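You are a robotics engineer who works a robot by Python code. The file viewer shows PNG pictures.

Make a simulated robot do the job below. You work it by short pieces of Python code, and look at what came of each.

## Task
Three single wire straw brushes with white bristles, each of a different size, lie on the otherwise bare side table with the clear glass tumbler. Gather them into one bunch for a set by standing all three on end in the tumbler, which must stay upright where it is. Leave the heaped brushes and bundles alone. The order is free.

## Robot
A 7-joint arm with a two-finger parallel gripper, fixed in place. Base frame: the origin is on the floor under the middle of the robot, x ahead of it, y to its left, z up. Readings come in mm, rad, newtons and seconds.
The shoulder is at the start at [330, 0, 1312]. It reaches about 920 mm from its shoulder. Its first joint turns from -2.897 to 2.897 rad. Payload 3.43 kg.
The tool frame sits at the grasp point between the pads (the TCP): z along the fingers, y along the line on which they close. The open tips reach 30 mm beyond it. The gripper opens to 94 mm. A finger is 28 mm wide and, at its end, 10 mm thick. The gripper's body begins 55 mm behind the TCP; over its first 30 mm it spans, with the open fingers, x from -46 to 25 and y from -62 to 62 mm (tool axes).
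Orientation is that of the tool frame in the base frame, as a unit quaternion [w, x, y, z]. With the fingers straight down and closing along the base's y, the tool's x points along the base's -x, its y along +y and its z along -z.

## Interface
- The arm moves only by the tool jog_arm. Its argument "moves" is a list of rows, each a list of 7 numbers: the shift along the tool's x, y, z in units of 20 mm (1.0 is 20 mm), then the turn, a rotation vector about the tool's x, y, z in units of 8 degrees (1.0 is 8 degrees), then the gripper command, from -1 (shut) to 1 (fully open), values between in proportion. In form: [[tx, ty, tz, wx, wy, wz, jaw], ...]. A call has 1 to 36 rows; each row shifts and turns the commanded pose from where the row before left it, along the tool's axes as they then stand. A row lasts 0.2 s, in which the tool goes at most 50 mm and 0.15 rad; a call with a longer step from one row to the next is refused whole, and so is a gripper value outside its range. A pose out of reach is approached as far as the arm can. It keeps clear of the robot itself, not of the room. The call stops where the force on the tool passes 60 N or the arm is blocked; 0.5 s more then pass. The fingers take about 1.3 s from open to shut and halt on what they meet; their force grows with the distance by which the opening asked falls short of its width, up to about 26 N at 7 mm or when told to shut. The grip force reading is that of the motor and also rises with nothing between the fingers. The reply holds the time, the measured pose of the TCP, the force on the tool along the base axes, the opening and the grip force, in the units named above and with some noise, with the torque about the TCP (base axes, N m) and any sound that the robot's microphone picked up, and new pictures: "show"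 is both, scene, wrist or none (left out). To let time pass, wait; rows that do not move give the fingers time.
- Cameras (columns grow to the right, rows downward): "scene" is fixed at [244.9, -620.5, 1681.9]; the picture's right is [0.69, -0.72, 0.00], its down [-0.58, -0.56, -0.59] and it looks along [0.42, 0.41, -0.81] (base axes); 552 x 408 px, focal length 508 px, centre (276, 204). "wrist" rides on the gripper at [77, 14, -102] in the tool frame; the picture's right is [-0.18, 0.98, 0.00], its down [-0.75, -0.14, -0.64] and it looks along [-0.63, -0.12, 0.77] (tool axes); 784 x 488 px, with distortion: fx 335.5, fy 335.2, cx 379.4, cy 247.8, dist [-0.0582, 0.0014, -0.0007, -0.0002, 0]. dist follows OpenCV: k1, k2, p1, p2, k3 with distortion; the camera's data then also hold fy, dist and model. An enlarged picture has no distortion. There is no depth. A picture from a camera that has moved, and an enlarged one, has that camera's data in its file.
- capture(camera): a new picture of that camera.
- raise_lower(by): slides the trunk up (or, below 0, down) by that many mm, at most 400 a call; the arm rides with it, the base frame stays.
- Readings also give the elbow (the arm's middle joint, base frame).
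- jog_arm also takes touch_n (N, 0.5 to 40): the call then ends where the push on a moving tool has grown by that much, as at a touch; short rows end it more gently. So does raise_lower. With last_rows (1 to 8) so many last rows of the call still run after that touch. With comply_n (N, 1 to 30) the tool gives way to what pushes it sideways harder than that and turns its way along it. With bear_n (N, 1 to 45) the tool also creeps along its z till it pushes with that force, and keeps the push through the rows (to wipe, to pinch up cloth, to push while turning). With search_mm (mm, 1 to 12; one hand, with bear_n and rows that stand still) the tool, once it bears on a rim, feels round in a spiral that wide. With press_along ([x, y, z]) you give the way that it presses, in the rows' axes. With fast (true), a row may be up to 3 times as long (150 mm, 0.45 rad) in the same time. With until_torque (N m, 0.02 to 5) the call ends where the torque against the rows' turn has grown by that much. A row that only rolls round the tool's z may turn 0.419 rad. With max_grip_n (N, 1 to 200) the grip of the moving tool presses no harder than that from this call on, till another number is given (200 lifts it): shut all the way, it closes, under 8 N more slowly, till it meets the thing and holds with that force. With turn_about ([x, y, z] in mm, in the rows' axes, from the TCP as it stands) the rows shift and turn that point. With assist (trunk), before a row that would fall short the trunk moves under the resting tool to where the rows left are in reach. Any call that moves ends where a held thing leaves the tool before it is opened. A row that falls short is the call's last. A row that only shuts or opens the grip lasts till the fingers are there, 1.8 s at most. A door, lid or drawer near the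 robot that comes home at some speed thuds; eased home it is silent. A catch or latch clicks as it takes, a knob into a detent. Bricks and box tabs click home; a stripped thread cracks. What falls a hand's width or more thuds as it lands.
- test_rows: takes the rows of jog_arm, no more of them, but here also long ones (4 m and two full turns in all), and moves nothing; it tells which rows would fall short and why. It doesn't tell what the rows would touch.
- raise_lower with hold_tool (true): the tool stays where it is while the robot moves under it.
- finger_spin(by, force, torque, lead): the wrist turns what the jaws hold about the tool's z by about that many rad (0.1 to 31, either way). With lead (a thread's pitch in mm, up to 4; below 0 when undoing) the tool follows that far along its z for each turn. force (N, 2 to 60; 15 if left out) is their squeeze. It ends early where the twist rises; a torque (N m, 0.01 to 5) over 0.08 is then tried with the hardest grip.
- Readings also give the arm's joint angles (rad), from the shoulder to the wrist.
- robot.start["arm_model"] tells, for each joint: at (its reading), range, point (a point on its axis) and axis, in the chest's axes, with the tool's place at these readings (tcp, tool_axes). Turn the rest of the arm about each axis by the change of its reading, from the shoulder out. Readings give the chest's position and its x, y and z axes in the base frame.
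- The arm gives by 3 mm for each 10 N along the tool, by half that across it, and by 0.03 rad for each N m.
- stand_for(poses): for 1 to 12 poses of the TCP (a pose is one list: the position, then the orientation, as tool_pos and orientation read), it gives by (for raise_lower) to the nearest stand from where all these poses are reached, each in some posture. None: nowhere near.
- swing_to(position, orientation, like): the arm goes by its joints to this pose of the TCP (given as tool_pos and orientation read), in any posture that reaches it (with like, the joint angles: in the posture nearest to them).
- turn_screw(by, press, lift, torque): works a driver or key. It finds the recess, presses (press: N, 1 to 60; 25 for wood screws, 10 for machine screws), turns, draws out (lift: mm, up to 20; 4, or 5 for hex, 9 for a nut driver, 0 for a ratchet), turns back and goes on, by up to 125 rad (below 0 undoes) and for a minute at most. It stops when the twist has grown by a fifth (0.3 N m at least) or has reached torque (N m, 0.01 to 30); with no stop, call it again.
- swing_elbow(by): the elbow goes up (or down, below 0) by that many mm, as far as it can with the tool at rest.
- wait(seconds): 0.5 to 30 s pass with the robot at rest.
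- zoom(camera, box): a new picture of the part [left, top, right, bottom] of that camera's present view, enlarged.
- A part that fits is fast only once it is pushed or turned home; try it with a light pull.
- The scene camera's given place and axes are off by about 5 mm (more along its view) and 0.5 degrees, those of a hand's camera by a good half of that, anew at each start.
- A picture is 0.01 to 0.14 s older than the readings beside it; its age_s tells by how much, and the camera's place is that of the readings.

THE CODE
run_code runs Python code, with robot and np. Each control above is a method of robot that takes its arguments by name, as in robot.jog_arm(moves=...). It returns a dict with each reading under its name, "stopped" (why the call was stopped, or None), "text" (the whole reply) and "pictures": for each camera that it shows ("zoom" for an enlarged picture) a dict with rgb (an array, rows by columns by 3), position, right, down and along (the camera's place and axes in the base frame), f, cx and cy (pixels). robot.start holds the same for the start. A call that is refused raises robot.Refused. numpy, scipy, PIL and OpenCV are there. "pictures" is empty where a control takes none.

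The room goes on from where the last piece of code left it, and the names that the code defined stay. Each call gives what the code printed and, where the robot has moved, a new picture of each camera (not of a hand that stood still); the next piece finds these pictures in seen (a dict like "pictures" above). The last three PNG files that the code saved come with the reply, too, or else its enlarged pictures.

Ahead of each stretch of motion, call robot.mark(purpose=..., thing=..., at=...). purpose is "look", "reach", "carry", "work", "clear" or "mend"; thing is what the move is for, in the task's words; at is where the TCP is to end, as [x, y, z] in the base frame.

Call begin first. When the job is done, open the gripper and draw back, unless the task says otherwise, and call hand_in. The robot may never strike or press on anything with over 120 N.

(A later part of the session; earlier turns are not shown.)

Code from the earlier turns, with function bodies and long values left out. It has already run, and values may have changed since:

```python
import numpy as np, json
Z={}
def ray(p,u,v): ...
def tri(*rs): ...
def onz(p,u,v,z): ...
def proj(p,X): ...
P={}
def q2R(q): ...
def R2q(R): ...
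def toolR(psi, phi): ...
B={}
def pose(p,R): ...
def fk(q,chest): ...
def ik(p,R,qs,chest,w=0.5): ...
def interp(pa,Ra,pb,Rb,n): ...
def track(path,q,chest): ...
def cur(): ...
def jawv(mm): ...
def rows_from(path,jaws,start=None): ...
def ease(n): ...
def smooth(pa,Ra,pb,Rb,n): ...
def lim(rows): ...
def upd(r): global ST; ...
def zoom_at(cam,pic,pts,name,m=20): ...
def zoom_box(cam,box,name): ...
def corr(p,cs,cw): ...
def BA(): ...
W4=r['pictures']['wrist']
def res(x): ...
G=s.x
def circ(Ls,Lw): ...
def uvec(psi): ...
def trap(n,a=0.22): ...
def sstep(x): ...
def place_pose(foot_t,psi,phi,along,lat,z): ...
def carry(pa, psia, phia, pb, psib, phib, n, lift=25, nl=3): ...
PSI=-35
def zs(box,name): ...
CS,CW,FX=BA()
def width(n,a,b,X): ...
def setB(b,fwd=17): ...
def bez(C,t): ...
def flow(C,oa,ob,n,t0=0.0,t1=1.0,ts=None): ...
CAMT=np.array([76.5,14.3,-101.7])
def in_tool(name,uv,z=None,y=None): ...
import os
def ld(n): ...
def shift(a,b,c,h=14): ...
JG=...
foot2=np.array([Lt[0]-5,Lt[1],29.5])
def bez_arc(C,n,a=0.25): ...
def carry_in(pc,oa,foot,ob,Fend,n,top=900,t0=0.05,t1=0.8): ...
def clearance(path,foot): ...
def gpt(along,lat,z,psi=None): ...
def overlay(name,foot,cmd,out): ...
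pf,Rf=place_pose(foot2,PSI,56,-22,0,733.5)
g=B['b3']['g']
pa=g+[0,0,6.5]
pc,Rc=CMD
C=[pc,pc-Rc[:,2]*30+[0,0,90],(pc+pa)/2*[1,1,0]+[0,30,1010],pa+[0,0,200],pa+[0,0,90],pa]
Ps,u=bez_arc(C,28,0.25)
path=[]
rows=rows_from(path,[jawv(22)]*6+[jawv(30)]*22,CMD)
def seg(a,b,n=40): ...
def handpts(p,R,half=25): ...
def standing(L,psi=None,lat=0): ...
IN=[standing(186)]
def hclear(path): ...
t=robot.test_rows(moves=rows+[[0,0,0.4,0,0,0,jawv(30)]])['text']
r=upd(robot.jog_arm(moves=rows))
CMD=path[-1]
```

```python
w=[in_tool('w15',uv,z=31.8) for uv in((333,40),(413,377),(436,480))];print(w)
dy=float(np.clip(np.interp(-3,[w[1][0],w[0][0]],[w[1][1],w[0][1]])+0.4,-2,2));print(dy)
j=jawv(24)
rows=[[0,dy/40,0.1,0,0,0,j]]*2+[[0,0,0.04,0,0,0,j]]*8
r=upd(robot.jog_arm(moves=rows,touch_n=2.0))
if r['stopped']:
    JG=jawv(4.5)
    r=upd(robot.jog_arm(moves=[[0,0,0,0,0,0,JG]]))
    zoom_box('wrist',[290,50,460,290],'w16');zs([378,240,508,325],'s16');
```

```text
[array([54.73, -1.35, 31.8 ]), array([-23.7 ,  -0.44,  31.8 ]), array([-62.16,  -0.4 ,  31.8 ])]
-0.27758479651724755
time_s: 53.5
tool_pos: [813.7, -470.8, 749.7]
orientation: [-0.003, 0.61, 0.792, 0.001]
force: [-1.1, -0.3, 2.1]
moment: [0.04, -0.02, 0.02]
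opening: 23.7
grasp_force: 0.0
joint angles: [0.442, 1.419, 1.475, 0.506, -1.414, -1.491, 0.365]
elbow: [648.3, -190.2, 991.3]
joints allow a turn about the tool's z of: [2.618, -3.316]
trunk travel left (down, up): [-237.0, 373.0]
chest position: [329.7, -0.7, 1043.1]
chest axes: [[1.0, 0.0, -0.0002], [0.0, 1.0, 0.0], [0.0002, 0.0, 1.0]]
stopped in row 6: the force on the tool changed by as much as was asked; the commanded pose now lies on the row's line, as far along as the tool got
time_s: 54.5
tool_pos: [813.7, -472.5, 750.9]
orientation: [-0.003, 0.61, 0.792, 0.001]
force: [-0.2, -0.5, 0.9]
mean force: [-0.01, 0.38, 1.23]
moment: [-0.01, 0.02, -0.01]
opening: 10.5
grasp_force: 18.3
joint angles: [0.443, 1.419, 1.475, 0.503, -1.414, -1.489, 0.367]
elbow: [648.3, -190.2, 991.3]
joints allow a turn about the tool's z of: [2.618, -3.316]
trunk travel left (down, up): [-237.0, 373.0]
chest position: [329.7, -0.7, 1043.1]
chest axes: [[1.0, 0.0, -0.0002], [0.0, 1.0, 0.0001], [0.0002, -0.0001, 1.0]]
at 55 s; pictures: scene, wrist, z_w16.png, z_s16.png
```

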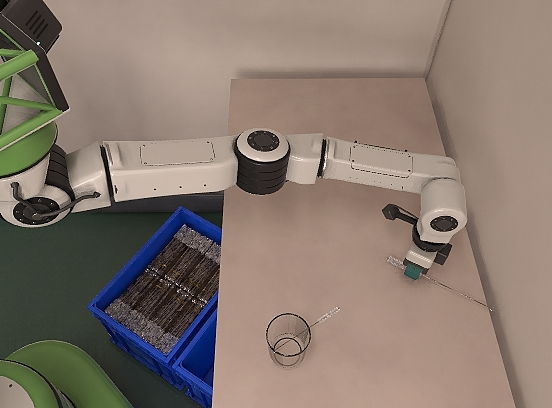

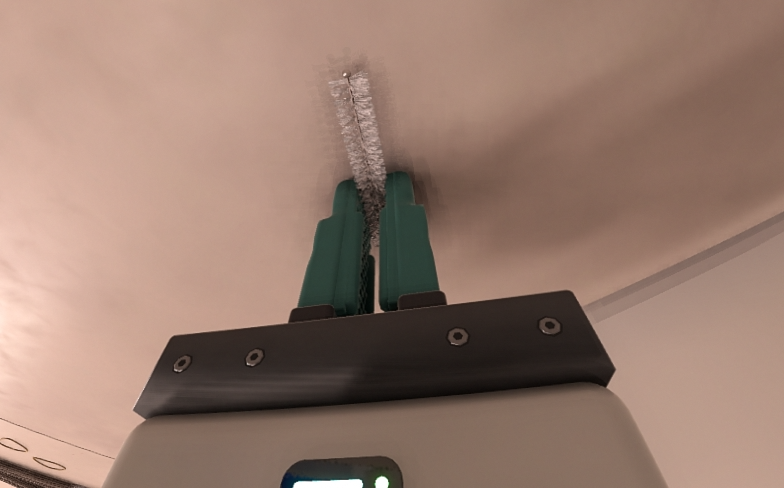

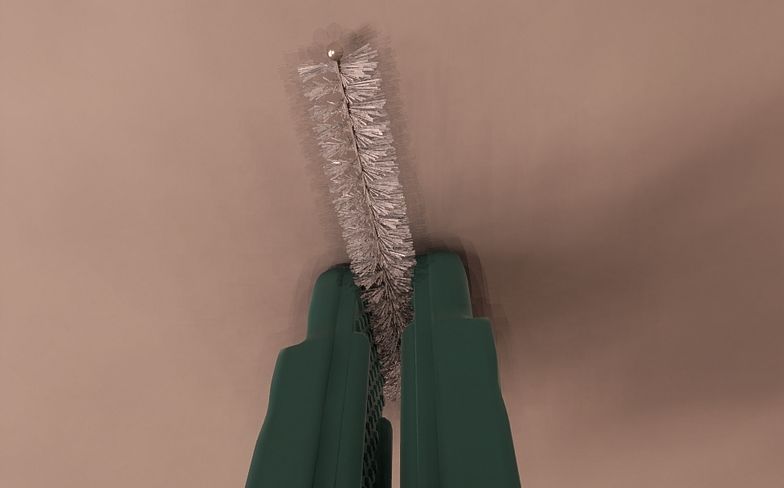

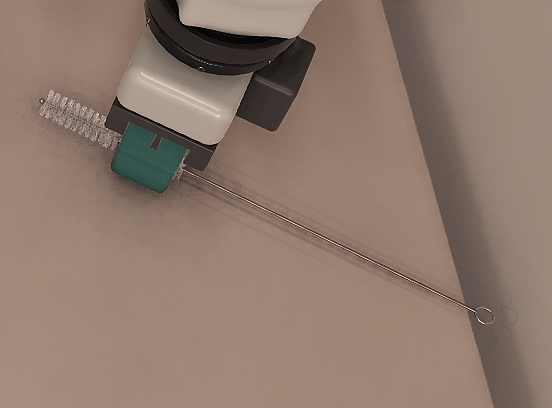

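```python
# resting pose of the small brush
wp=[f for f in sorted(os.listdir('pics')) if f.endswith('_wrist.json')];print(wp[-6:])
Wr=dict(W4);pt,Rt=place_pose(foot2,PSI,56,-22,0,733.5)
Rr=Z['w12']['tool'][1];D=Rt@Rr.T
Wr.update(position=pt+Rt@CAMT,right=D@Z['w12']['right'],down=D@Z['w12']['down'],along=D@Z['w12']['along'],tool=(pt,Rt))
S15=corr(Z['s15'],CS,CW)
ball,e=tri(ray(corr(Wr,CS,CW),358,140.5),ray(S15,385,104));neck,e2=tri(ray(corr(Wr,CS,CW),381,239),ray(S15,290,167))
def gco(X): X=np.array(X)-[G[0],G[1],0];return np.array([X@uvec(PSI),X@uvec(PSI+90),X[2]])
print(gco(ball),e,gco(neck),e2,np.linalg.norm(ball-neck))
rimx=onz(S15,248,195,G[2]);print('rim',gco(rimx));
for z in (731,735,739):print('loop',gco(onz(S15,87,301,z)),np.linalg.norm(onz(S15,87,301,z)-ball))
d=ball-rimx;print('lean',np.degrees(np.arccos(d[2]/np.linalg.norm(d))))
R3=toolR(B['b3']['psi'],0);pg=np.array([814.3,-470.9,750.2])
L=onz(corr(Z['s16'],CS,CW),485,315.5,720.0);Lt=R3.T@(L-pg);print(Lt)
```

```text
['087_wrist.json', '091_wrist.json', '096_wrist.json', '098_wrist.json', '102_wrist.json', '107_wrist.json']
[ 88.95   7.72 865.52] [0.8, 0.8] [ 54.13   6.84 822.86] [0.8, 0.8] 55.079680385958746
rim [ 37.43   3.09 812.67]
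loop [-28.07   1.47 731.  ] 178.4066027278712
loop [-28.31   0.07 735.  ] 175.6264206176327
loop [-28.55  -1.32 739.  ] 172.90562624188374
lean 44.38053600454593
[-173.45   -0.69   30.2 ]
at 55 s; pictures: none, as the robot has not moved
```

```python
foot3=np.array([Lt[0]-5.5,Lt[1],30.])
IN=[seg(gpt(-31,0,731),gpt(91,6,868),80)]
def bclear(path,foot,top):
    return np.round([np.linalg.norm(seg(p+R@foot,p+R@[top,0,25.5],80)[:,None]-np.vstack(IN)[None],axis=2).min() for p,R in path])
def carry_tcp(pc,oa,foot,ob,Fend,n,C_mid,t0,t1,tp0,tp1):
    pe=Fend-toolR(*ob)@foot
    Ps,u=bez_arc([pc]+C_mid(pc,pe)+[pe],n,0.2);path=[]
    for p_,t in zip(Ps,u):
        s=np.clip((t-t0)/(t1-t0),0,1);s=0.75*s+0.25*sstep(s)
        s2=np.clip((t-tp0)/(tp1-tp0),0,1);s2=0.6*s2+0.4*sstep(s2)
        path.append((p_,toolR(oa[0]+(ob[0]-oa[0])*s,oa[1]+(ob[1]-oa[1])*s2)))
    return path
OB3=(PSI+6,58)
mid=lambda a,b:[a+[0,0,130],a+[-60,50,290],np.r_[(a[:2]+b[:2])/2+[0,30],1080],np.r_[b[:2],1085],np.r_[b[:2],1060],np.r_[b[:2],1000]]
path=carry_tcp(pg,(B['b3']['psi'],0),foot3,OB3,gpt(-15,-13,755),32,mid,0.04,0.8,0.06,0.62)
rows=rows_from(path,JG,(pg,R3));print(lim(rows))
Fs=np.array([p+R@foot3 for p,R in path])
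for (p,R),F,c1,c2,c3 in zip(path,Fs,clearance(path,foot3),bclear(path,foot3,56),hclear(path)): print(p,gco(F),'wall',round(1064-F[:2]@[0.702,-0.712]),c1,c2,c3)
pf,Rf=place_pose(foot3,OB3[0],OB3[1],0,0,0);pf=gpt(-18,-12,733.5)-Rf@foot3
print(clearance([(pf,Rf)],foot3),bclear([(pf,Rf)],foot3,56),hclear([(pf,Rf)]))
print(robot.test_rows(moves=rows)['text'])
```

```text
(32, np.float64(21.0), np.float64(0.148))
[ 814.29 -470.89  752.77] [429.8    5.18 722.77] wall 2 292.0 261.0 169.0
[ 814.15 -470.78  760.31] [429.62   5.19 730.31] wall 2 290.0 257.0 167.0
[ 813.59 -470.34  772.37] [428.91   5.23 742.37] wall 3 286.0 251.0 166.0
[ 812.29 -469.38  788.17] [419.6   -2.9  756.91] wall 11 281.0 245.0 165.0
[ 809.97 -467.77  806.69] [405.08 -12.11 768.16] wall 23 275.0 239.0 164.0
[ 806.54 -465.59  826.75] [386.21 -21.16 778.93] wall 40 270.0 233.0 163.0
[ 802.06 -463.    847.07] [363.88 -28.74 788.58] wall 61 265.0 225.0 164.0
[ 796.6  -460.16  867.12] [339.02 -34.03 797.14] wall 84 260.0 215.0 158.0
[ 790.15 -457.15  886.85] [312.27 -36.59 804.91] wall 110 252.0 201.0 150.0
[ 782.67 -454.07  906.2 ] [284.44 -36.17 812.18] wall 138 237.0 185.0 143.0
[ 774.1  -450.96  925.09] [256.4  -32.81 819.21] wall 166 217.0 165.0 138.0
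[ 764.39 -447.92  943.43] [229.02 -26.85 826.22] wall 194 192.0 142.0 135.0
[ 753.46 -445.01  961.09] [203.05 -18.88 833.35] wall 221 167.0 118.0 136.0
[ 741.27 -442.3   977.93] [179.03  -9.75 840.69] wall 246 143.0 93.0 140.0
[ 727.77 -439.85  993.79] [157.24  -0.4  848.19] wall 269 124.0 69.0 146.0
[ 712.94 -437.73 1008.47] [137.69   8.19 855.74] wall 290 108.0 48.0 153.0
[ 696.8  -436.   1021.73] [120.1   15.12 863.13] wall 308 97.0 31.0 158.0
[ 679.39 -434.71 1033.34] [103.97  19.73 870.06] wall 325 88.0 19.0 162.0
[ 660.79 -433.89 1042.98] [ 88.66  21.57 876.15] wall 341 82.0 18.0 167.0
[ 641.15 -433.57 1050.29] [ 69.71  18.38 882.63] wall 359 78.0 29.0 169.0
[ 620.67 -433.74 1054.71] [ 49.69  13.27 887.05] wall 377 75.0 44.0 164.0
[ 599.75 -434.39 1055.3 ] [ 30.46   7.47 887.64] wall 395 75.0 58.0 160.0
[ 579.46 -435.42 1050.44] [ 12.77   1.5  882.78] wall 412 75.0 68.0 153.0
[ 562.59 -436.56 1038.33] [ -1.37  -2.97 870.67] wall 425 68.0 71.0 140.0
[ 552.27 -437.4  1020.23] [ -9.48  -8.33 852.57] wall 432 48.0 66.0 123.0
[ 547.52 -437.82  999.84] [-13.13 -11.41 832.18] wall 435 29.0 56.0 104.0
[ 545.72 -437.99  979.46] [-14.5  -12.57 811.8 ] wall 436 20.0 44.0 84.0
[ 545.19 -438.04  960.74] [-14.91 -12.92 793.08] wall 436 25.0 33.0 67.0
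[ 545.08 -438.05  944.85] [-14.99 -12.99 777.19] wall 436 25.0 24.0 52.0
[ 545.07 -438.05  932.78] [-15.   -13.   765.12] wall 436 20.0 18.0 42.0
[ 545.07 -438.05  925.23] [-15.   -13.   757.57] wall 436 16.0 15.0 36.0
[ 545.07 -438.05  922.66] [-15. -13. 755.] wall 436 15.0 14.0 34.0
[7.] [12.] [22.]
every row is in reach
at 55 s; pictures: scene, wrist
```

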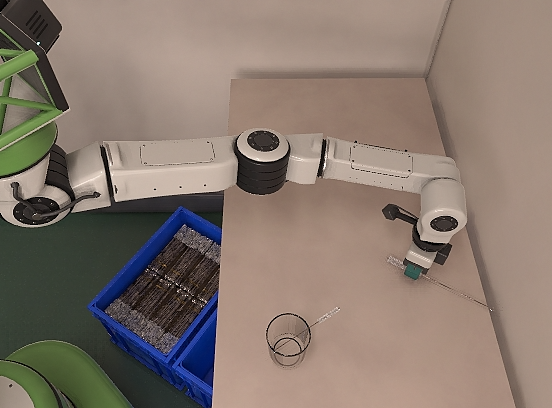

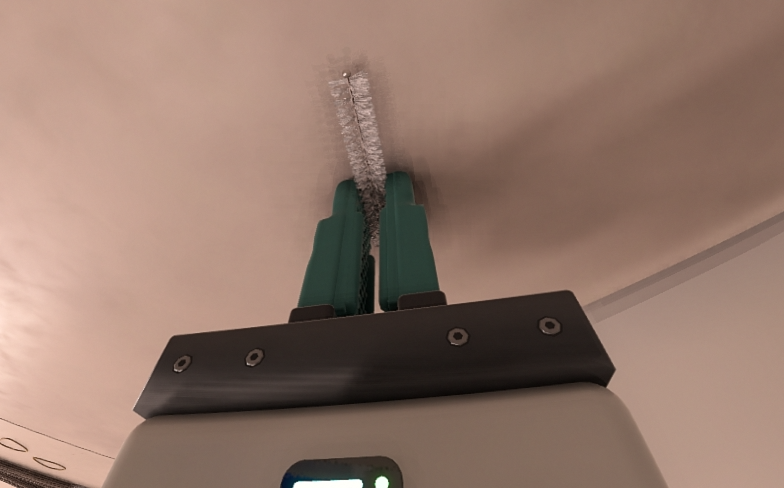

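```python
mid=lambda a,b:[a+[-12,14,120],a+[-60,90,280],np.r_[(a[:2]+b[:2])/2+[10,130],1070],np.r_[b[:2]+[5,20],1075],np.r_[b[:2],1050],np.r_[b[:2],1000]]
path=carry_tcp(pg,(B['b3']['psi'],0),foot3,OB3,gpt(-15,-13,755),33,mid,0.04,0.8,0.06,0.66)
rows=rows_from(path,JG,(pg,R3));print(lim(rows))
Fs=np.array([p+R@foot3 for p,R in path]);c1=clearance(path,foot3);c2=bclear(path,foot3,56)
print(c1,c2,np.round(1064-Fs[:8,:2]@[0.702,-0.712]),Fs[:,2].round())
t=robot.test_rows(moves=rows)['text'];print(t)
if 'every row' in t and c1.min()>=14 and c2[:25].min()>=30 and lim(rows)[2]<=0.15:
    robot.mark(purpose='carry',thing='large straw brush',at=[float(v) for v in pf])
    r=upd(robot.jog_arm(moves=rows));CMD=path[-1]
    zs([250,270,380,375],'s17');zoom_box('wrist',[290,50,460,290],'w17');overlay('s17',foot3,CMD,'o1.png')
```

```text
(33, np.float64(20.3), np.float64(0.142))
[292. 289. 284. 278. 272. 265. 259. 253. 244. 228. 207. 180. 153. 128.
 107.  91.  81.  75.  72.  70.  68.  67.  66.  64.  56.  43.  27.  20.
  26.  24.  19.  16.  15.] [261. 257. 250. 244. 238. 231. 223. 211. 197. 178. 157. 132. 106.  80.
  57.  42.  38.  43.  51.  58.  62.  67.  72.  74.  71.  64.  53.  42.
  31.  23.  18.  15.  14.] [ 2.  4.  6. 15. 29. 47. 68. 93.] [723. 730. 741. 755. 766. 776. 786. 794. 802. 809. 816. 822. 829. 836.
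 843. 850. 856. 863. 869. 873. 876. 879. 878. 873. 863. 847. 828. 809.
 791. 776. 764. 757. 755.]
every row is in reach
time_s: 61.6
tool_pos: [546.4, -437.7, 924.1]
orientation: [0.123, 0.848, -0.219, 0.466]
force: [0.1, -0.1, -0.3]
moment: [-0.03, 0.01, 0.05]
opening: 10.5
grasp_force: 18.3
joint angles: [0.382, 1.859, 1.632, 2.145, -0.867, -1.798, 1.162]
elbow: [645.8, -167.1, 1142.7]
joints allow a turn about the tool's z of: [1.047, -4.363]
trunk travel left (down, up): [-237.0, 373.0]
chest position: [329.3, 0.3, 1040.3]
chest axes: [[1.0, 0.0, -0.0002], [0.0, 1.0, 0.0001], [0.0002, -0.0001, 1.0]]
at 62 s; pictures: scene, wrist, z_s17.png, z_w17.png, o1.png
```

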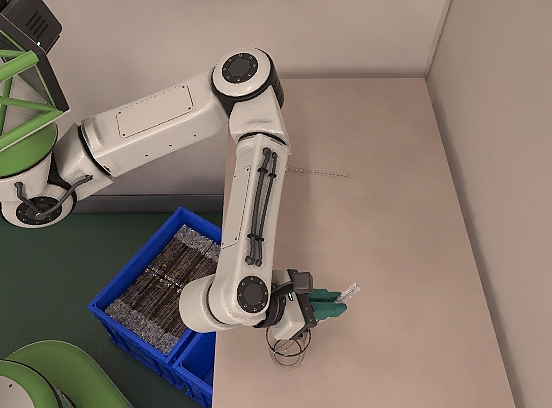

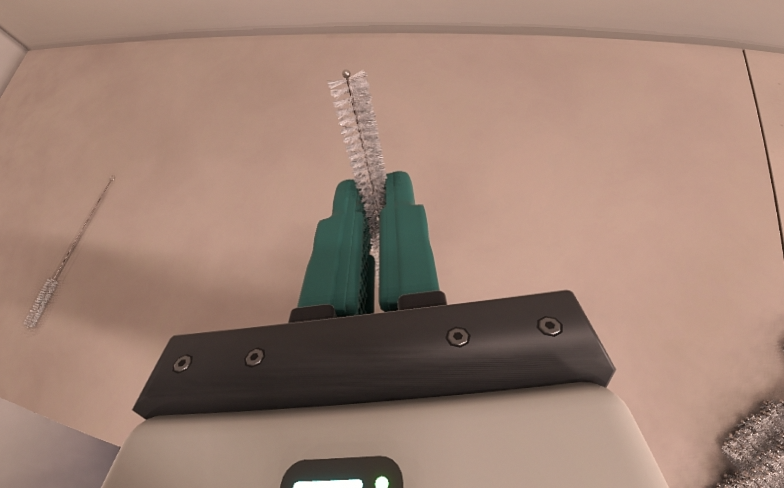

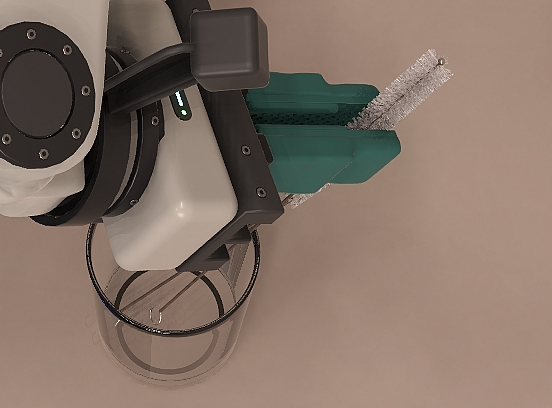

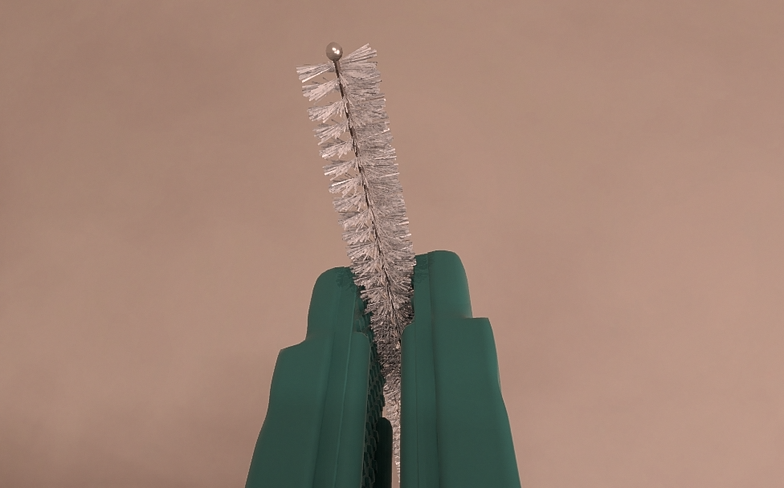

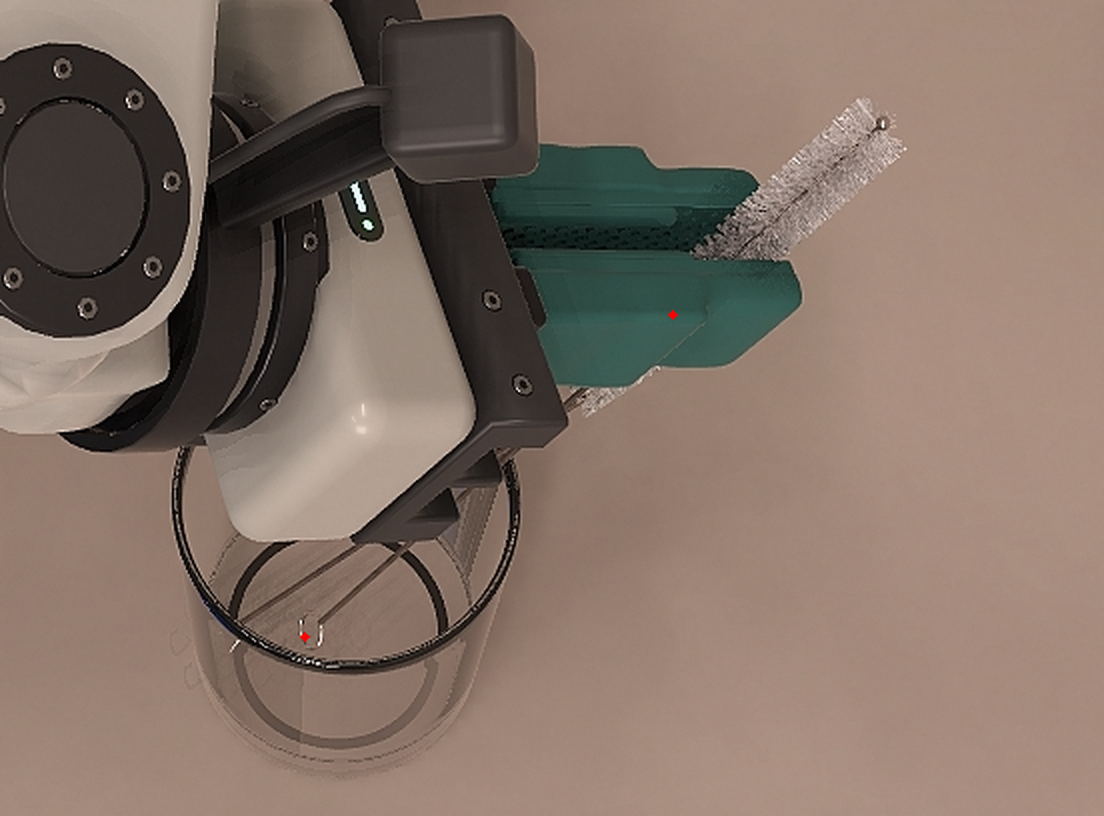

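```python
Rf=toolR(PSI+6,56);pf=gpt(-22,-12,733.5)-Rf@foot3
path=smooth(*CMD,pf,Rf,5);print(clearance(path,foot3),bclear(path,foot3,56),hclear(path))
robot.mark(purpose='carry',thing='large straw brush',at=[float(v) for v in pf])
r=upd(robot.jog_arm(moves=rows_from(path,JG,CMD)));CMD=path[-1]
zs([250,270,380,375],'s18')
if r['stopped'] is None and r['grasp_force']>8:
    robot.mark(purpose='clear',thing='large straw brush',at=[float(v) for v in pf])
    r=upd(robot.jog_arm(moves=[[0,0,0,0,0,0,jawv(28)]]))
    zs([250,270,380,375],'s19');zoom_box('wrist',[290,50,460,320],'w19');
```

```text
[14. 13. 10.  8.  7.] [14. 13. 12. 12. 11.] [32. 28. 24. 20. 19.]
time_s: 63.0
tool_pos: [544.6, -438.2, 899.4]
orientation: [0.12, 0.855, -0.222, 0.453]
force: [-0.4, 0.2, -0.6]
moment: [0.0, 0.01, -0.01]
opening: 10.5
grasp_force: 18.2
joint angles: [0.389, 1.827, 1.676, 2.142, -0.85, -1.775, 1.14]
elbow: [650.0, -173.9, 1130.9]
joints allow a turn about the tool's z of: [1.222, -4.363]
trunk travel left (down, up): [-237.0, 373.0]
chest position: [329.3, 0.3, 1040.5]
chest axes: [[1.0, 0.0, -0.0002], [0.0, 1.0, 0.0001], [0.0002, -0.0001, 1.0]]
time_s: 63.7
tool_pos: [544.2, -435.1, 900.1]
orientation: [0.12, 0.855, -0.222, 0.453]
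force: [0.8, -0.3, 0.0]
mean force: [-0.17, 0.06, 0.06]
moment: [0.0, 0.02, 0.02]
opening: 27.6
grasp_force: 0.1
joint angles: [0.389, 1.827, 1.676, 2.145, -0.85, -1.777, 1.136]
elbow: [650.0, -173.9, 1130.9]
joints allow a turn about the tool's z of: [1.222, -4.363]
trunk travel left (down, up): [-237.0, 373.0]
chest position: [329.3, 0.3, 1040.5]
chest axes: [[1.0, 0.0, -0.0002], [0.0, 1.0, 0.0001], [0.0002, -0.0001, 1.0]]
at 64 s; pictures: scene, wrist, z_s18.png, z_s19.png, z_w19.png
```

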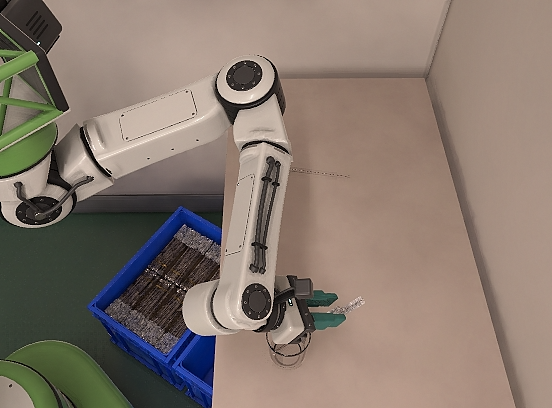

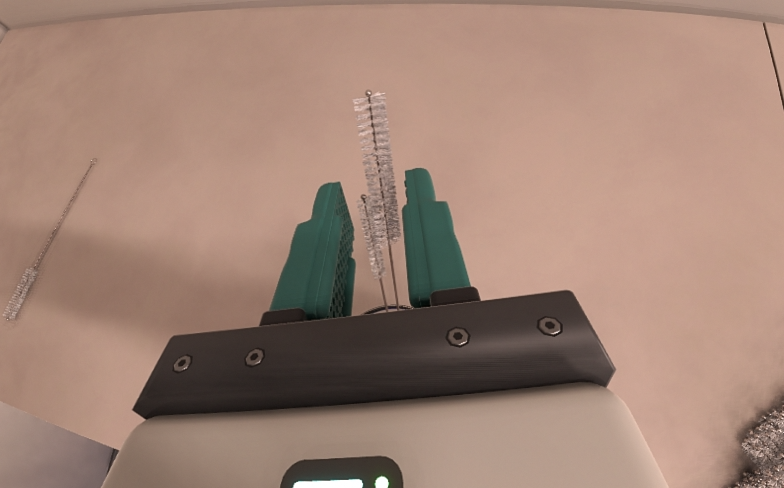

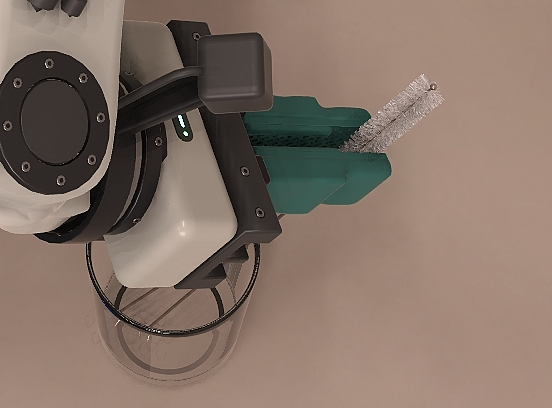

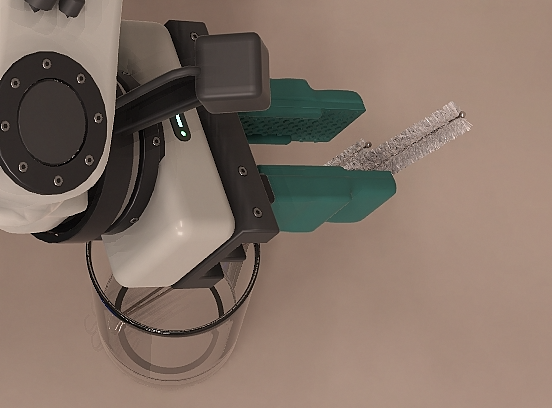

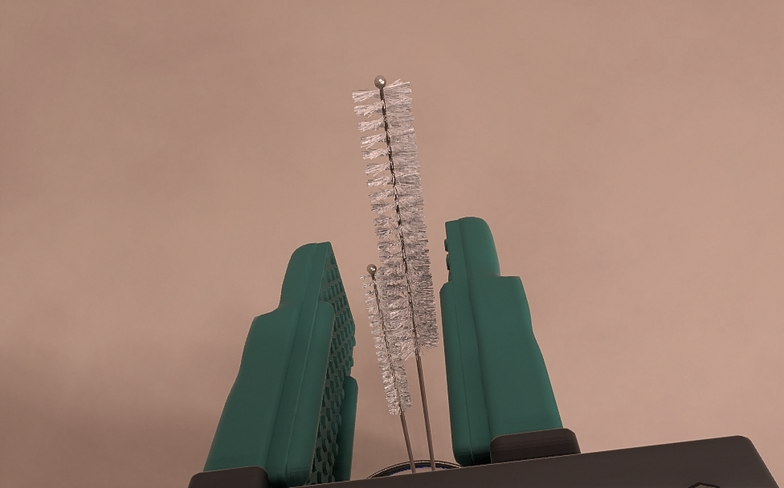

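```python
Sx=corr(Z['s5b1'],CS,CW)
P['b1tip']=onz(Sx,59.5,182.5,724);P['b1neck']=onz(Sx,185,199,723.7);P['b1loop']=onz(Sx,478,237,719.3)
print(P['b1tip'],P['b1neck'],P['b1loop']);setB('b1',18)
IN=[seg(gpt(-31,0,731),gpt(91,6,868),80),seg(gpt(-30,-6,731),gpt(123,-5,908),80)]
g=B['b1']['g'];pa=g+[0,0,6.5];pc,Rc=CMD;oa=(PSI+6,56)
C=[pc,pc-Rc[:,2]*25+[0,0,110],(pc+pa)/2*[1,1,0]+[-40,0,1010],pa+[0,0,200],pa+[0,0,90],pa]
Ps,u=bez_arc(C,30,0.22)
path=[]
for p_,t in zip(Ps,u):
    s=np.clip((t-0.04)/(0.94-0.04),0,1);s=0.8*s+0.2*sstep(s)
    path.append((p_,toolR(oa[0]+(B['b1']['psi']-oa[0])*s,oa[1]*(1-s))))
rows=rows_from(path,jawv(28),CMD);print(lim(rows));hc=hclear(path);print(hc)
t=robot.test_rows(moves=rows+[[0,0,0.4,0,0,0,jawv(28)]])['text'];print(t)
if 'every row' in t and lim(rows)[2]<=0.15 and hc.min()>=hc[0]-0.5:
    robot.mark(purpose='mend',thing='middle-sized straw brush',at=[float(v) for v in g])
    r=upd(robot.jog_arm(moves=rows));CMD=path[-1]
    zoom_box('wrist',[290,50,460,290],'w20');zs([255,280,385,375],'s20');
```

```text
[797.56 -38.3  724.  ] [834.56 -91.67 723.7 ] [ 922.43 -212.5   719.3 ]
b1 {'e': array([-0.58,  0.81,  0.  ]), 'psi': np.float64(125.63346459322545), 'g': array([822.44, -74.76, 750.3 ])}
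(30, np.float64(24.7), np.float64(0.139))
[ 18.  24.  35.  45.  56.  70.  87. 106. 128. 129. 136. 148. 165. 187.
 213. 241. 267. 280. 291. 303. 316. 329. 342. 353. 362. 368. 370. 371.
 371. 371.]
every row is in reach
time_s: 70.2
tool_pos: [823.3, -76.6, 756.4]
orientation: [-0.003, 0.458, 0.889, 0.0]
force: [0.3, -0.5, 1.3]
moment: [0.01, 0.01, 0.01]
opening: 27.6
grasp_force: 0.0
joint angles: [-0.654, 1.503, 1.73, 1.548, -1.506, -1.415, 0.047]
elbow: [646.2, 193.6, 1017.7]
joints allow a turn about the tool's z of: [2.967, -2.967]
trunk travel left (down, up): [-237.0, 373.0]
chest position: [330.2, 0.0, 1047.5]
chest axes: [[1.0, 0.0, -0.0002], [0.0, 1.0, -0.0001], [0.0002, 0.0001, 1.0]]
at 70 s; pictures: scene, wrist, z_w20.png, z_s20.png
```

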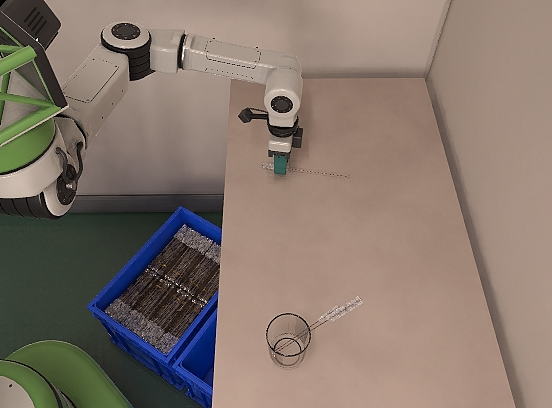

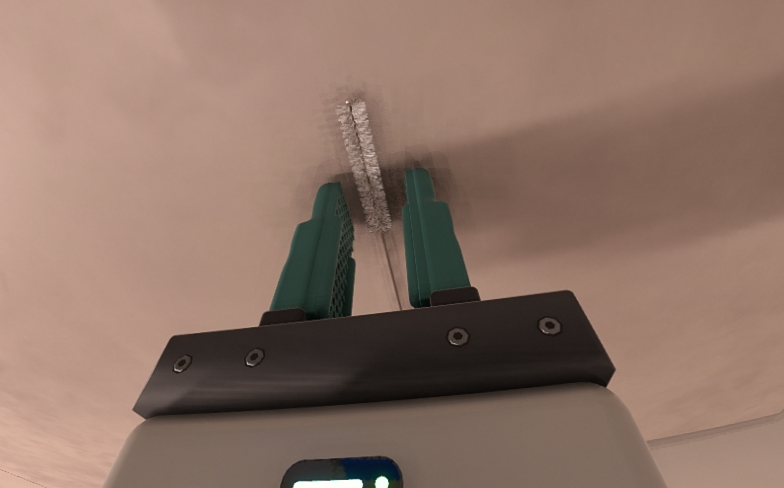

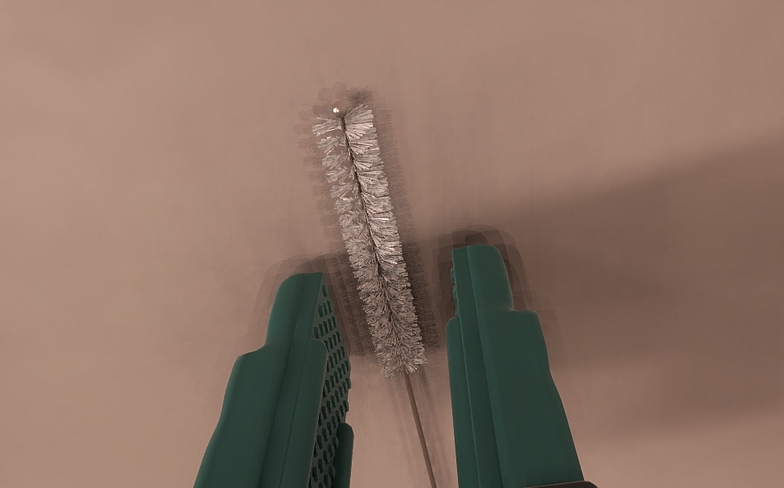

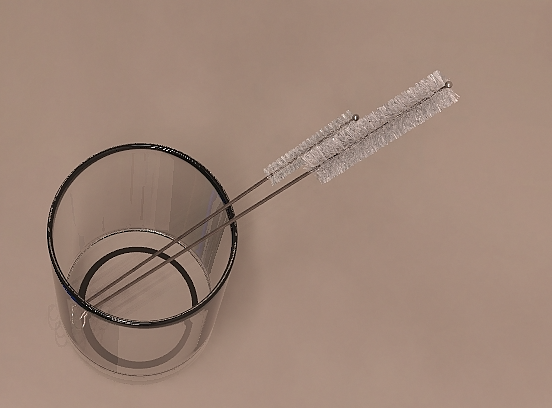

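```python
w=[in_tool('w20',uv,z=32.2) for uv in((339,107),(406,372),(432,480))];print(w)
dy=float(np.clip(np.interp(-3,[w[1][0],w[0][0]],[w[1][1],w[0][1]])+0.4,-2,2));print(dy)
j=jawv(22)
rows=[[0,dy/40,0.1,0,0,0,j]]*2+[[0,0,0.04,0,0,0,j]]*8
r=upd(robot.jog_arm(moves=rows,touch_n=2.0))
if r['stopped']:
    JG=jawv(3.5)
    r=upd(robot.jog_arm(moves=[[0,0,0,0,0,0,JG]]))
    zoom_box('wrist',[290,50,460,290],'w21');zs([250,135,365,205],'s21');
```

```text
[array([43.48, -3.11, 32.2 ]), array([-21.74,  -1.95,  32.2 ]), array([-61.88,  -1.61,  32.2 ])]
-1.8827454206272591
time_s: 72.5
tool_pos: [822.3, -75.9, 749.2]
orientation: [-0.003, 0.458, 0.889, 0.0]
force: [-0.8, -0.2, 1.8]
moment: [0.0, 0.02, 0.02]
opening: 21.5
grasp_force: 0.0
joint angles: [-0.658, 1.491, 1.737, 1.555, -1.496, -1.41, 0.042]
elbow: [646.0, 195.1, 1012.7]
joints allow a turn about the tool's z of: [2.967, -2.967]
trunk travel left (down, up): [-243.0, 367.0]
chest position: [330.2, -0.1, 1047.5]
chest axes: [[1.0, -0.0001, -0.0002], [0.0001, 1.0, -0.0001], [0.0002, 0.0001, 1.0]]
stopped in row 9: the force on the tool changed by as much as was asked; the commanded pose now lies on the row's line, as far along as the tool got
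time_s: 73.8
tool_pos: [823.1, -76.4, 750.4]
orientation: [-0.003, 0.458, 0.889, 0.001]
force: [-2.3, 0.2, 1.2]
mean force: [-0.05, 0.76, 1.21]
moment: [0.01, 0.0, 0.0]
opening: 9.0
grasp_force: 17.9
joint angles: [-0.654, 1.491, 1.737, 1.552, -1.494, -1.408, 0.042]
elbow: [646.0, 195.1, 1012.7]
joints allow a turn about the tool's z of: [2.967, -2.967]
trunk travel left (down, up): [-243.0, 367.0]
chest position: [330.2, -0.1, 1047.6]
chest axes: [[1.0, -0.0001, -0.0002], [0.0001, 1.0, -0.0001], [0.0002, 0.0001, 1.0]]
at 74 s; pictures: scene, wrist, z_w21.png, z_s21.png
```

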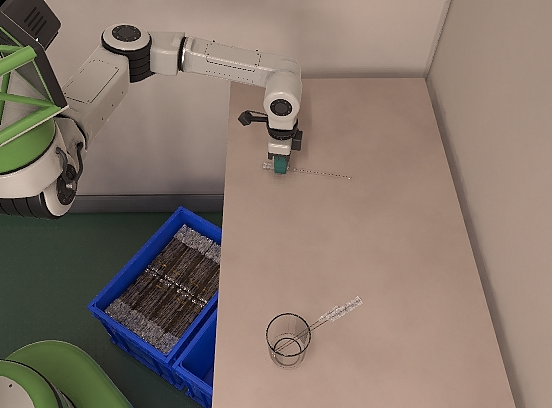

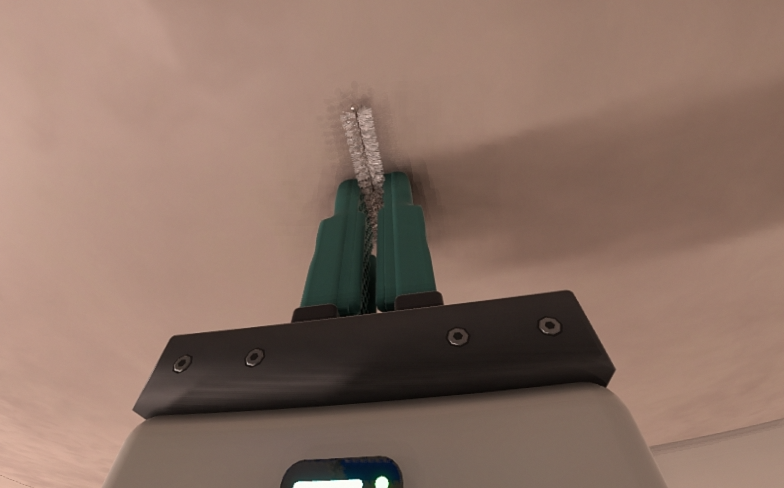

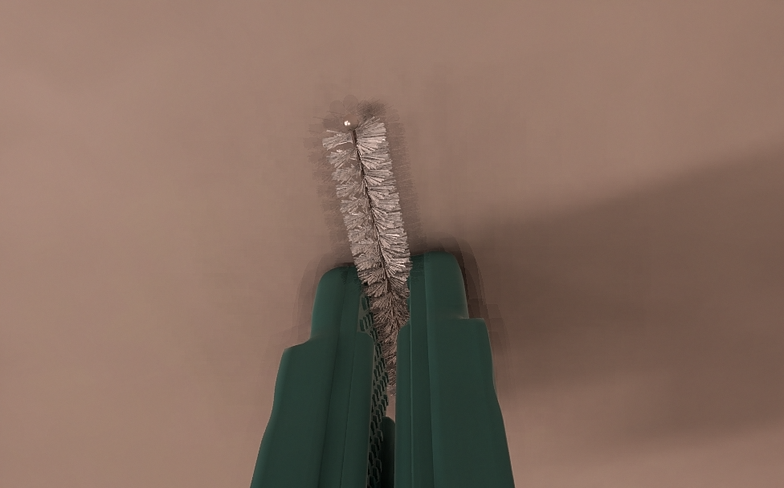

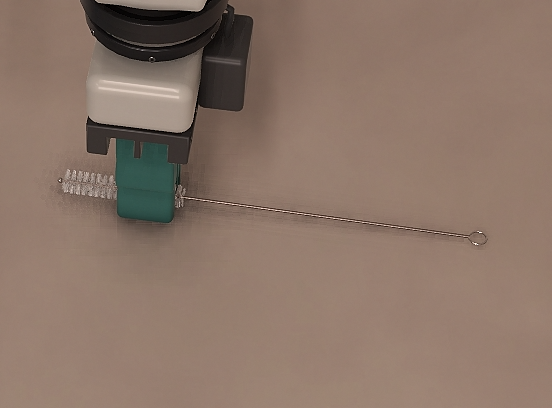

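```python
S20=corr(Z['s20'],CS,CW)
W19=corr(Z['w19'],CS,CW);W19['position']=pf+Rf@(CAMT+CW[:3])
IN=[]
for nm,rimuv,balls,ballw in(('small',(228,205),(356,118),(372,269)),('large',(234,221),(448,85),(380,82))):
    ball,e=tri(ray(W19,*ballw),ray(S20,*balls));rimx=onz(S20,*rimuv,G[2]);d=ball-rimx;d/=np.linalg.norm(d)
    F=rimx+d*(732-G[2])/d[2];print(nm,'ball',gco(ball),e,'rim',gco(rimx),'foot',gco(F),'lean',np.degrees(np.arccos(d[2])),np.linalg.norm(ball-F));IN.append(seg(F,ball,80))
R1=toolR(B['b1']['psi'],0);pg=B['b1']['g']+R1@[0,dy,0];pg[2]=750.0
L=onz(corr(Z['s21'],CS,CW),478,238,720.0);Lt=R1.T@(L-pg);print(pg,Lt)
foot1=np.array([Lt[0]-5.5,Lt[1],30.])
OB1=(PSI-2,58)
mid=lambda a,b:[a+[0,0,130],a+[-70,-40,260],np.r_[(a[:2]+b[:2])/2+[-30,40],1050],np.r_[b[:2]+[0,30],1065],np.r_[b[:2],1040],np.r_[b[:2],990]]
path=carry_tcp(pg,(B['b1']['psi'],0),foot1,OB1,gpt(-14,15,755),35,mid,0.03,0.83,0.06,0.7)
rows=rows_from(path,JG,(pg,R1));print(lim(rows))
Fs=np.array([p+R@foot1 for p,R in path]);c1=clearance(path,foot1);c2=bclear(path,foot1,44);c3=hclear(path)
for (p,R),F,a,b,c in list(zip(path,Fs,c1,c2,c3))[::2]: print(p,gco(F),a,b,c)
Rf1=toolR(OB1[0],56.5);pf1=gpt(-21,14,733.5)-Rf1@foot1
print(clearance([(pf1,Rf1)],foot1),bclear([(pf1,Rf1)],foot1,44),hclear([(pf1,Rf1)]),gco(pf1+Rf1@[0,0,25.5]))
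print(robot.test_rows(moves=rows)['text'])
```

```text
small ball [ 88.69   9.47 862.14] [2.0, 2.0] rim [ 37.31   3.66 812.67] foot [-46.46  -5.81 732.  ] lean 46.263123756279676 188.23793140038603
large ball [120.03  -0.02 901.46] [1.6, 1.6] rim [ 38.21  -3.69 812.67] foot [-36.12  -7.03 732.  ] lean 42.689252794045025 230.54297955557803
[820.91 -75.86 750.  ] [-170.2     1.69   30.  ]
(35, np.float64(22.5), np.float64(0.147))
[820.9  -75.87 752.51] [238.61 391.79 722.51] 419.0 433.0 366.0
[820.08 -76.35 771.85] [237.83 389.79 741.85] 413.0 426.0 364.0
[815.54 -79.27 806.29] [224.77 361.41 771.92] 388.0 388.0 356.0
[804.85 -86.91 847.71] [198.01 321.29 799.28] 339.0 336.0 343.0
[788.73 -99.87 887.51] [160.08 278.52 821.79] 283.0 281.0 329.0
[ 768.47 -118.09  923.13] [115.1  239.4  838.67] 228.0 233.0 318.0
[ 745.27 -141.2   953.8 ] [ 68.72 207.77 850.56] 184.0 200.0 300.0
[ 720.35 -168.46  979.28] [ 27.38 184.77 858.52] 155.0 183.0 256.0
[ 694.65 -199.04  999.73] [ -3.66 168.32 863.73] 139.0 176.0 222.0
[ 668.87 -232.25 1015.46] [-21.91 154.1  867.13] 129.0 170.0 198.0
[ 643.47 -267.53 1026.64] [-28.17 137.47 869.11] 116.0 159.0 186.0
[ 618.82 -304.48 1033.06] [-25.74 115.28 869.27] 98.0 140.0 174.0
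[ 595.36 -342.71 1033.61] [-25.45  85.68 868.71] 76.0 118.0 142.0
[ 574.16 -381.06 1024.61] [-22.45  55.31 859.71] 52.0 92.0 114.0
[ 559.87 -411.42  996.47] [-16.76  24.55 831.57] 21.0 56.0 84.0
[ 556.79 -420.1   957.64] [-14.29  15.67 792.74] 23.0 27.0 56.0
[ 556.65 -420.81  929.83] [-14.01  15.01 764.93] 16.0 17.0 37.0
[ 556.65 -420.82  919.9 ] [-14.  15. 755.] 12.0 15.0 31.0
[6.] [11.] [19.] [ 72.23  12.43 882.5 ]
every row is in reach
at 74 s; pictures: scene, wrist
```

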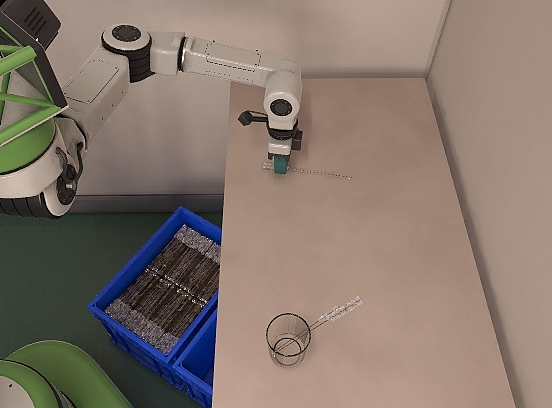

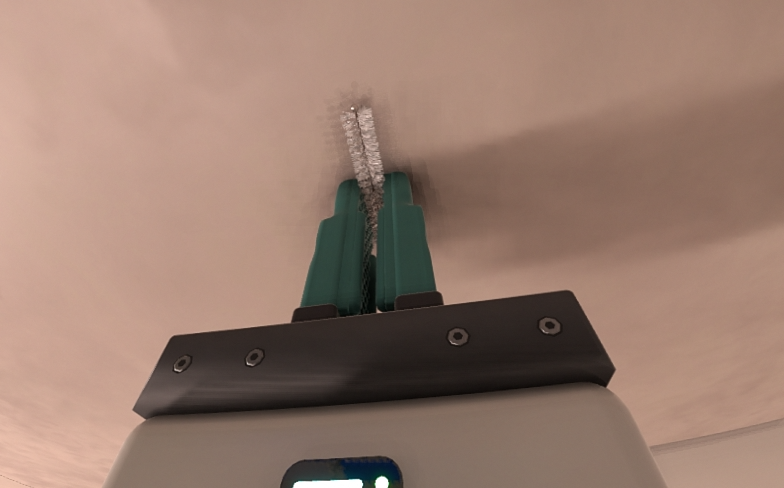

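```python
IN+=[seg(gpt(-31,0,731),gpt(92,6,872),80),seg(gpt(-30,-6,731),gpt(122,-4,908),80)]
print(c1[24:],bclear(path,foot1,44)[24:],hclear(path)[24:])
Rf1=toolR(OB1[0],57.5);pf1=gpt(-20,13.5,733.5)-Rf1@foot1
print(clearance([(pf1,Rf1)],foot1),bclear([(pf1,Rf1)],foot1,44),hclear([(pf1,Rf1)]))
if c1.min()>=12:
    robot.mark(purpose='carry',thing='middle-sized straw brush',at=[float(v) for v in pf1])
    r=upd(robot.jog_arm(moves=rows));CMD=path[-1]
    zs([250,270,380,375],'s22');zoom_box('wrist',[290,50,460,320],'w22');overlay('s22',foot1,CMD,'o1.png')
```

```text
[76. 64. 52. 36. 21. 15. 23. 21. 16. 13. 12.] [118. 105.  92.  75.  56.  40.  27.  19.  17.  15.  14.] [140. 125. 111.  97.  80.  66.  53.  43.  35.  30.  29.]
[7.] [11.] [18.]
time_s: 81.0
tool_pos: [557.9, -420.6, 921.4]
orientation: [0.157, 0.831, -0.278, 0.457]
force: [0.4, 0.3, 0.1]
moment: [0.02, 0.03, -0.01]
opening: 9.0
grasp_force: 18.0
joint angles: [0.244, 1.805, 1.6, 2.262, -0.768, -1.7, 1.274]
elbow: [672.2, -126.0, 1135.1]
joints allow a turn about the tool's z of: [1.047, -4.712]
trunk travel left (down, up): [-243.0, 367.0]
chest position: [330.2, -0.2, 1047.3]
chest axes: [[1.0, 0.0, -0.0002], [0.0, 1.0, 0.0001], [0.0002, -0.0001, 1.0]]
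at 81 s; pictures: scene, wrist, z_s22.png, z_w22.png, o1.png
```

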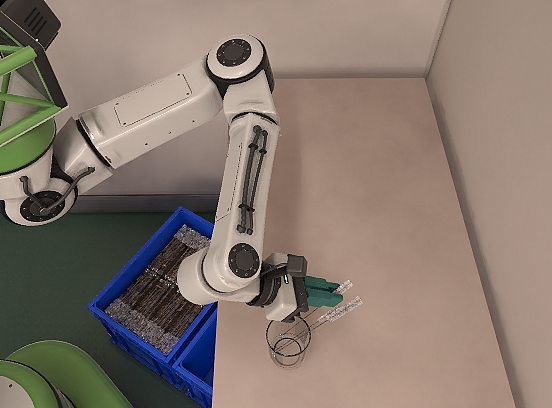

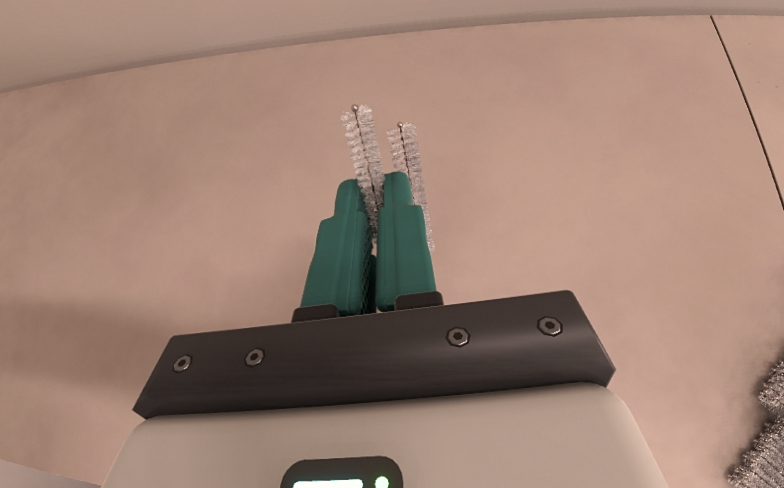

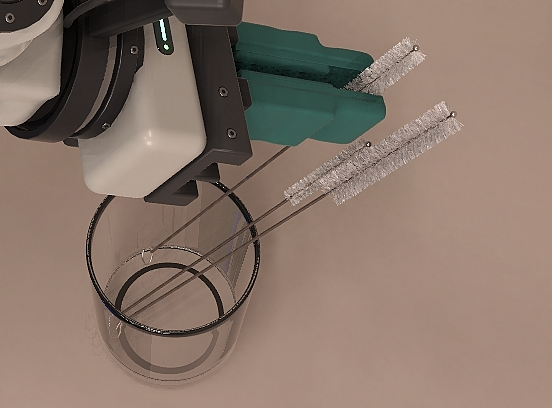

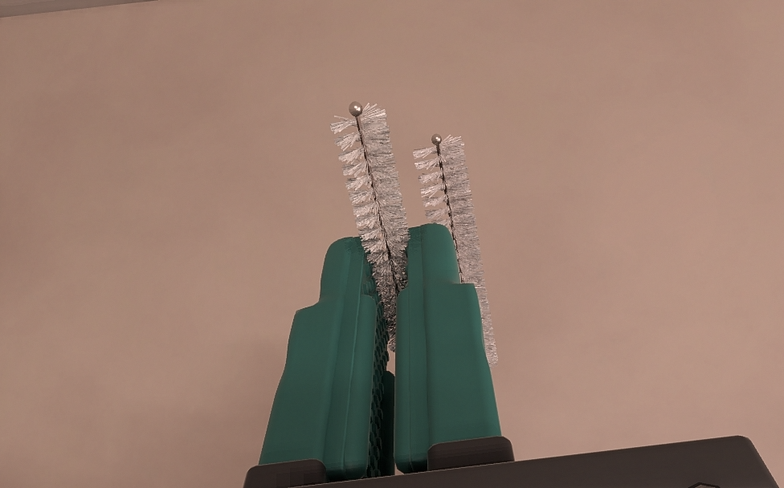

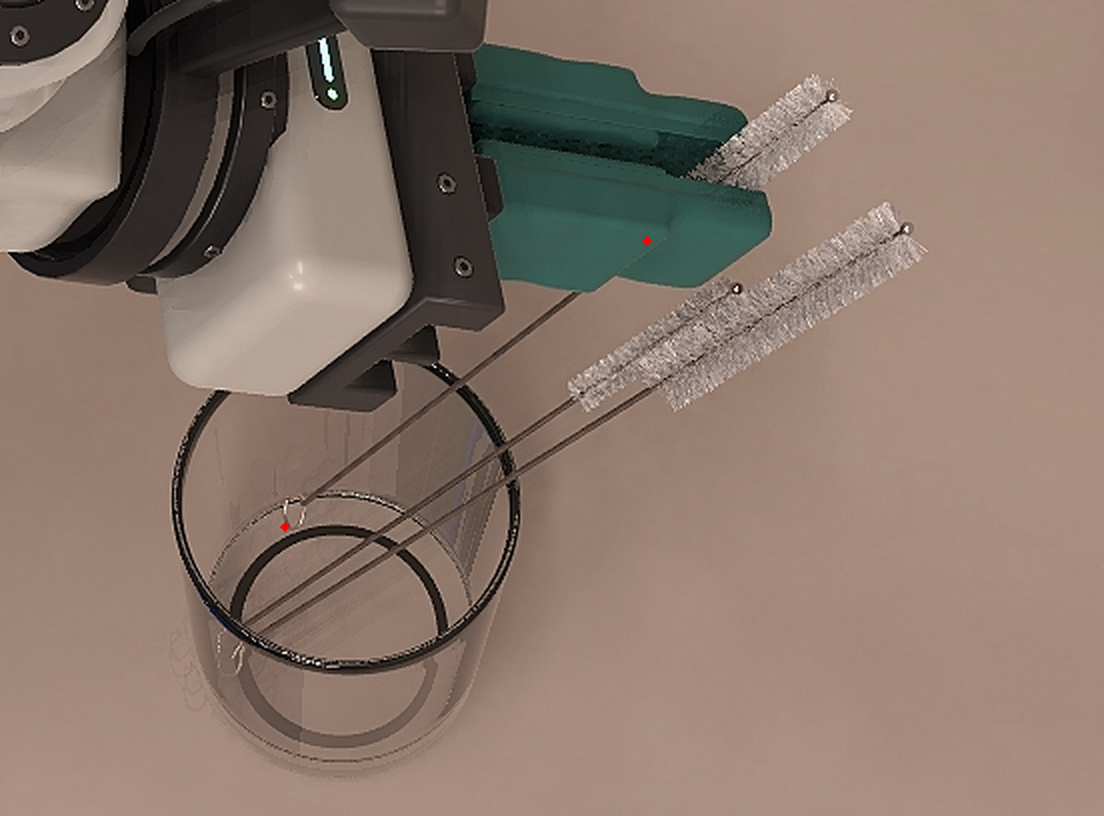

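```python
Lp=CMD[0]+CMD[1]@(foot1+[5,0,0]);Lm=onz(corr(Z['s22'],CS,CW),147,256,Lp[2]);print(gco(Lp),gco(Lm))
foot1=foot1+CMD[1].T@(Lm-Lp)
pf1=gpt(-20,13,733.5)-Rf1@foot1
path=smooth(*CMD,pf1,Rf1,5);print(clearance(path,foot1),bclear(path,foot1,44),hclear(path))
robot.mark(purpose='carry',thing='middle-sized straw brush',at=[float(v) for v in pf1])
r=upd(robot.jog_arm(moves=rows_from(path,JG,CMD)));CMD=path[-1]
zs([250,270,380,375],'s23')
if r['stopped'] is None and r['grasp_force']>8:
    robot.mark(purpose='clear',thing='middle-sized straw brush',at=[float(v) for v in pf1])
    r=upd(robot.jog_arm(moves=[[0,0,0,0,0,0,jawv(26)]]))
    zs([250,270,380,375],'s24');zoom_box('wrist',[290,50,460,320],'w24');
```

```text
[-11.35  14.91 759.24] [ -8.58  17.91 759.24]
[10. 10.  9.  9.  8.] [16. 14. 12. 10. 10.] [28. 26. 23. 20. 20.]
time_s: 82.2
tool_pos: [548.7, -420.1, 899.1]
orientation: [0.155, 0.832, -0.278, 0.454]
force: [0.8, 0.4, -1.4]
moment: [0.02, -0.01, 0.01]
opening: 9.0
grasp_force: 18.4
joint angles: [0.279, 1.77, 1.644, 2.271, -0.731, -1.726, 1.241]
elbow: [665.5, -139.9, 1117.5]
joints allow a turn about the tool's z of: [1.222, -4.712]
trunk travel left (down, up): [-243.0, 367.0]
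chest position: [330.2, -0.2, 1047.3]
chest axes: [[1.0, 0.0, -0.0002], [0.0, 1.0, 0.0001], [0.0002, -0.0001, 1.0]]
time_s: 83.2
tool_pos: [548.8, -420.2, 898.8]
orientation: [0.155, 0.833, -0.278, 0.453]
force: [0.4, -0.9, 0.3]
mean force: [0.17, 0.2, 0.0]
moment: [0.02, 0.02, 0.0]
opening: 25.9
grasp_force: 0.1
joint angles: [0.279, 1.768, 1.646, 2.271, -0.731, -1.726, 1.241]
elbow: [665.5, -139.9, 1117.5]
joints allow a turn about the tool's z of: [1.222, -4.712]
trunk travel left (down, up): [-243.0, 367.0]
chest position: [330.2, -0.2, 1047.3]
chest axes: [[1.0, 0.0, -0.0002], [0.0, 1.0, 0.0001], [0.0002, -0.0001, 1.0]]
at 83 s; pictures: scene, wrist, z_s23.png, z_s24.png, z_w24.png
```

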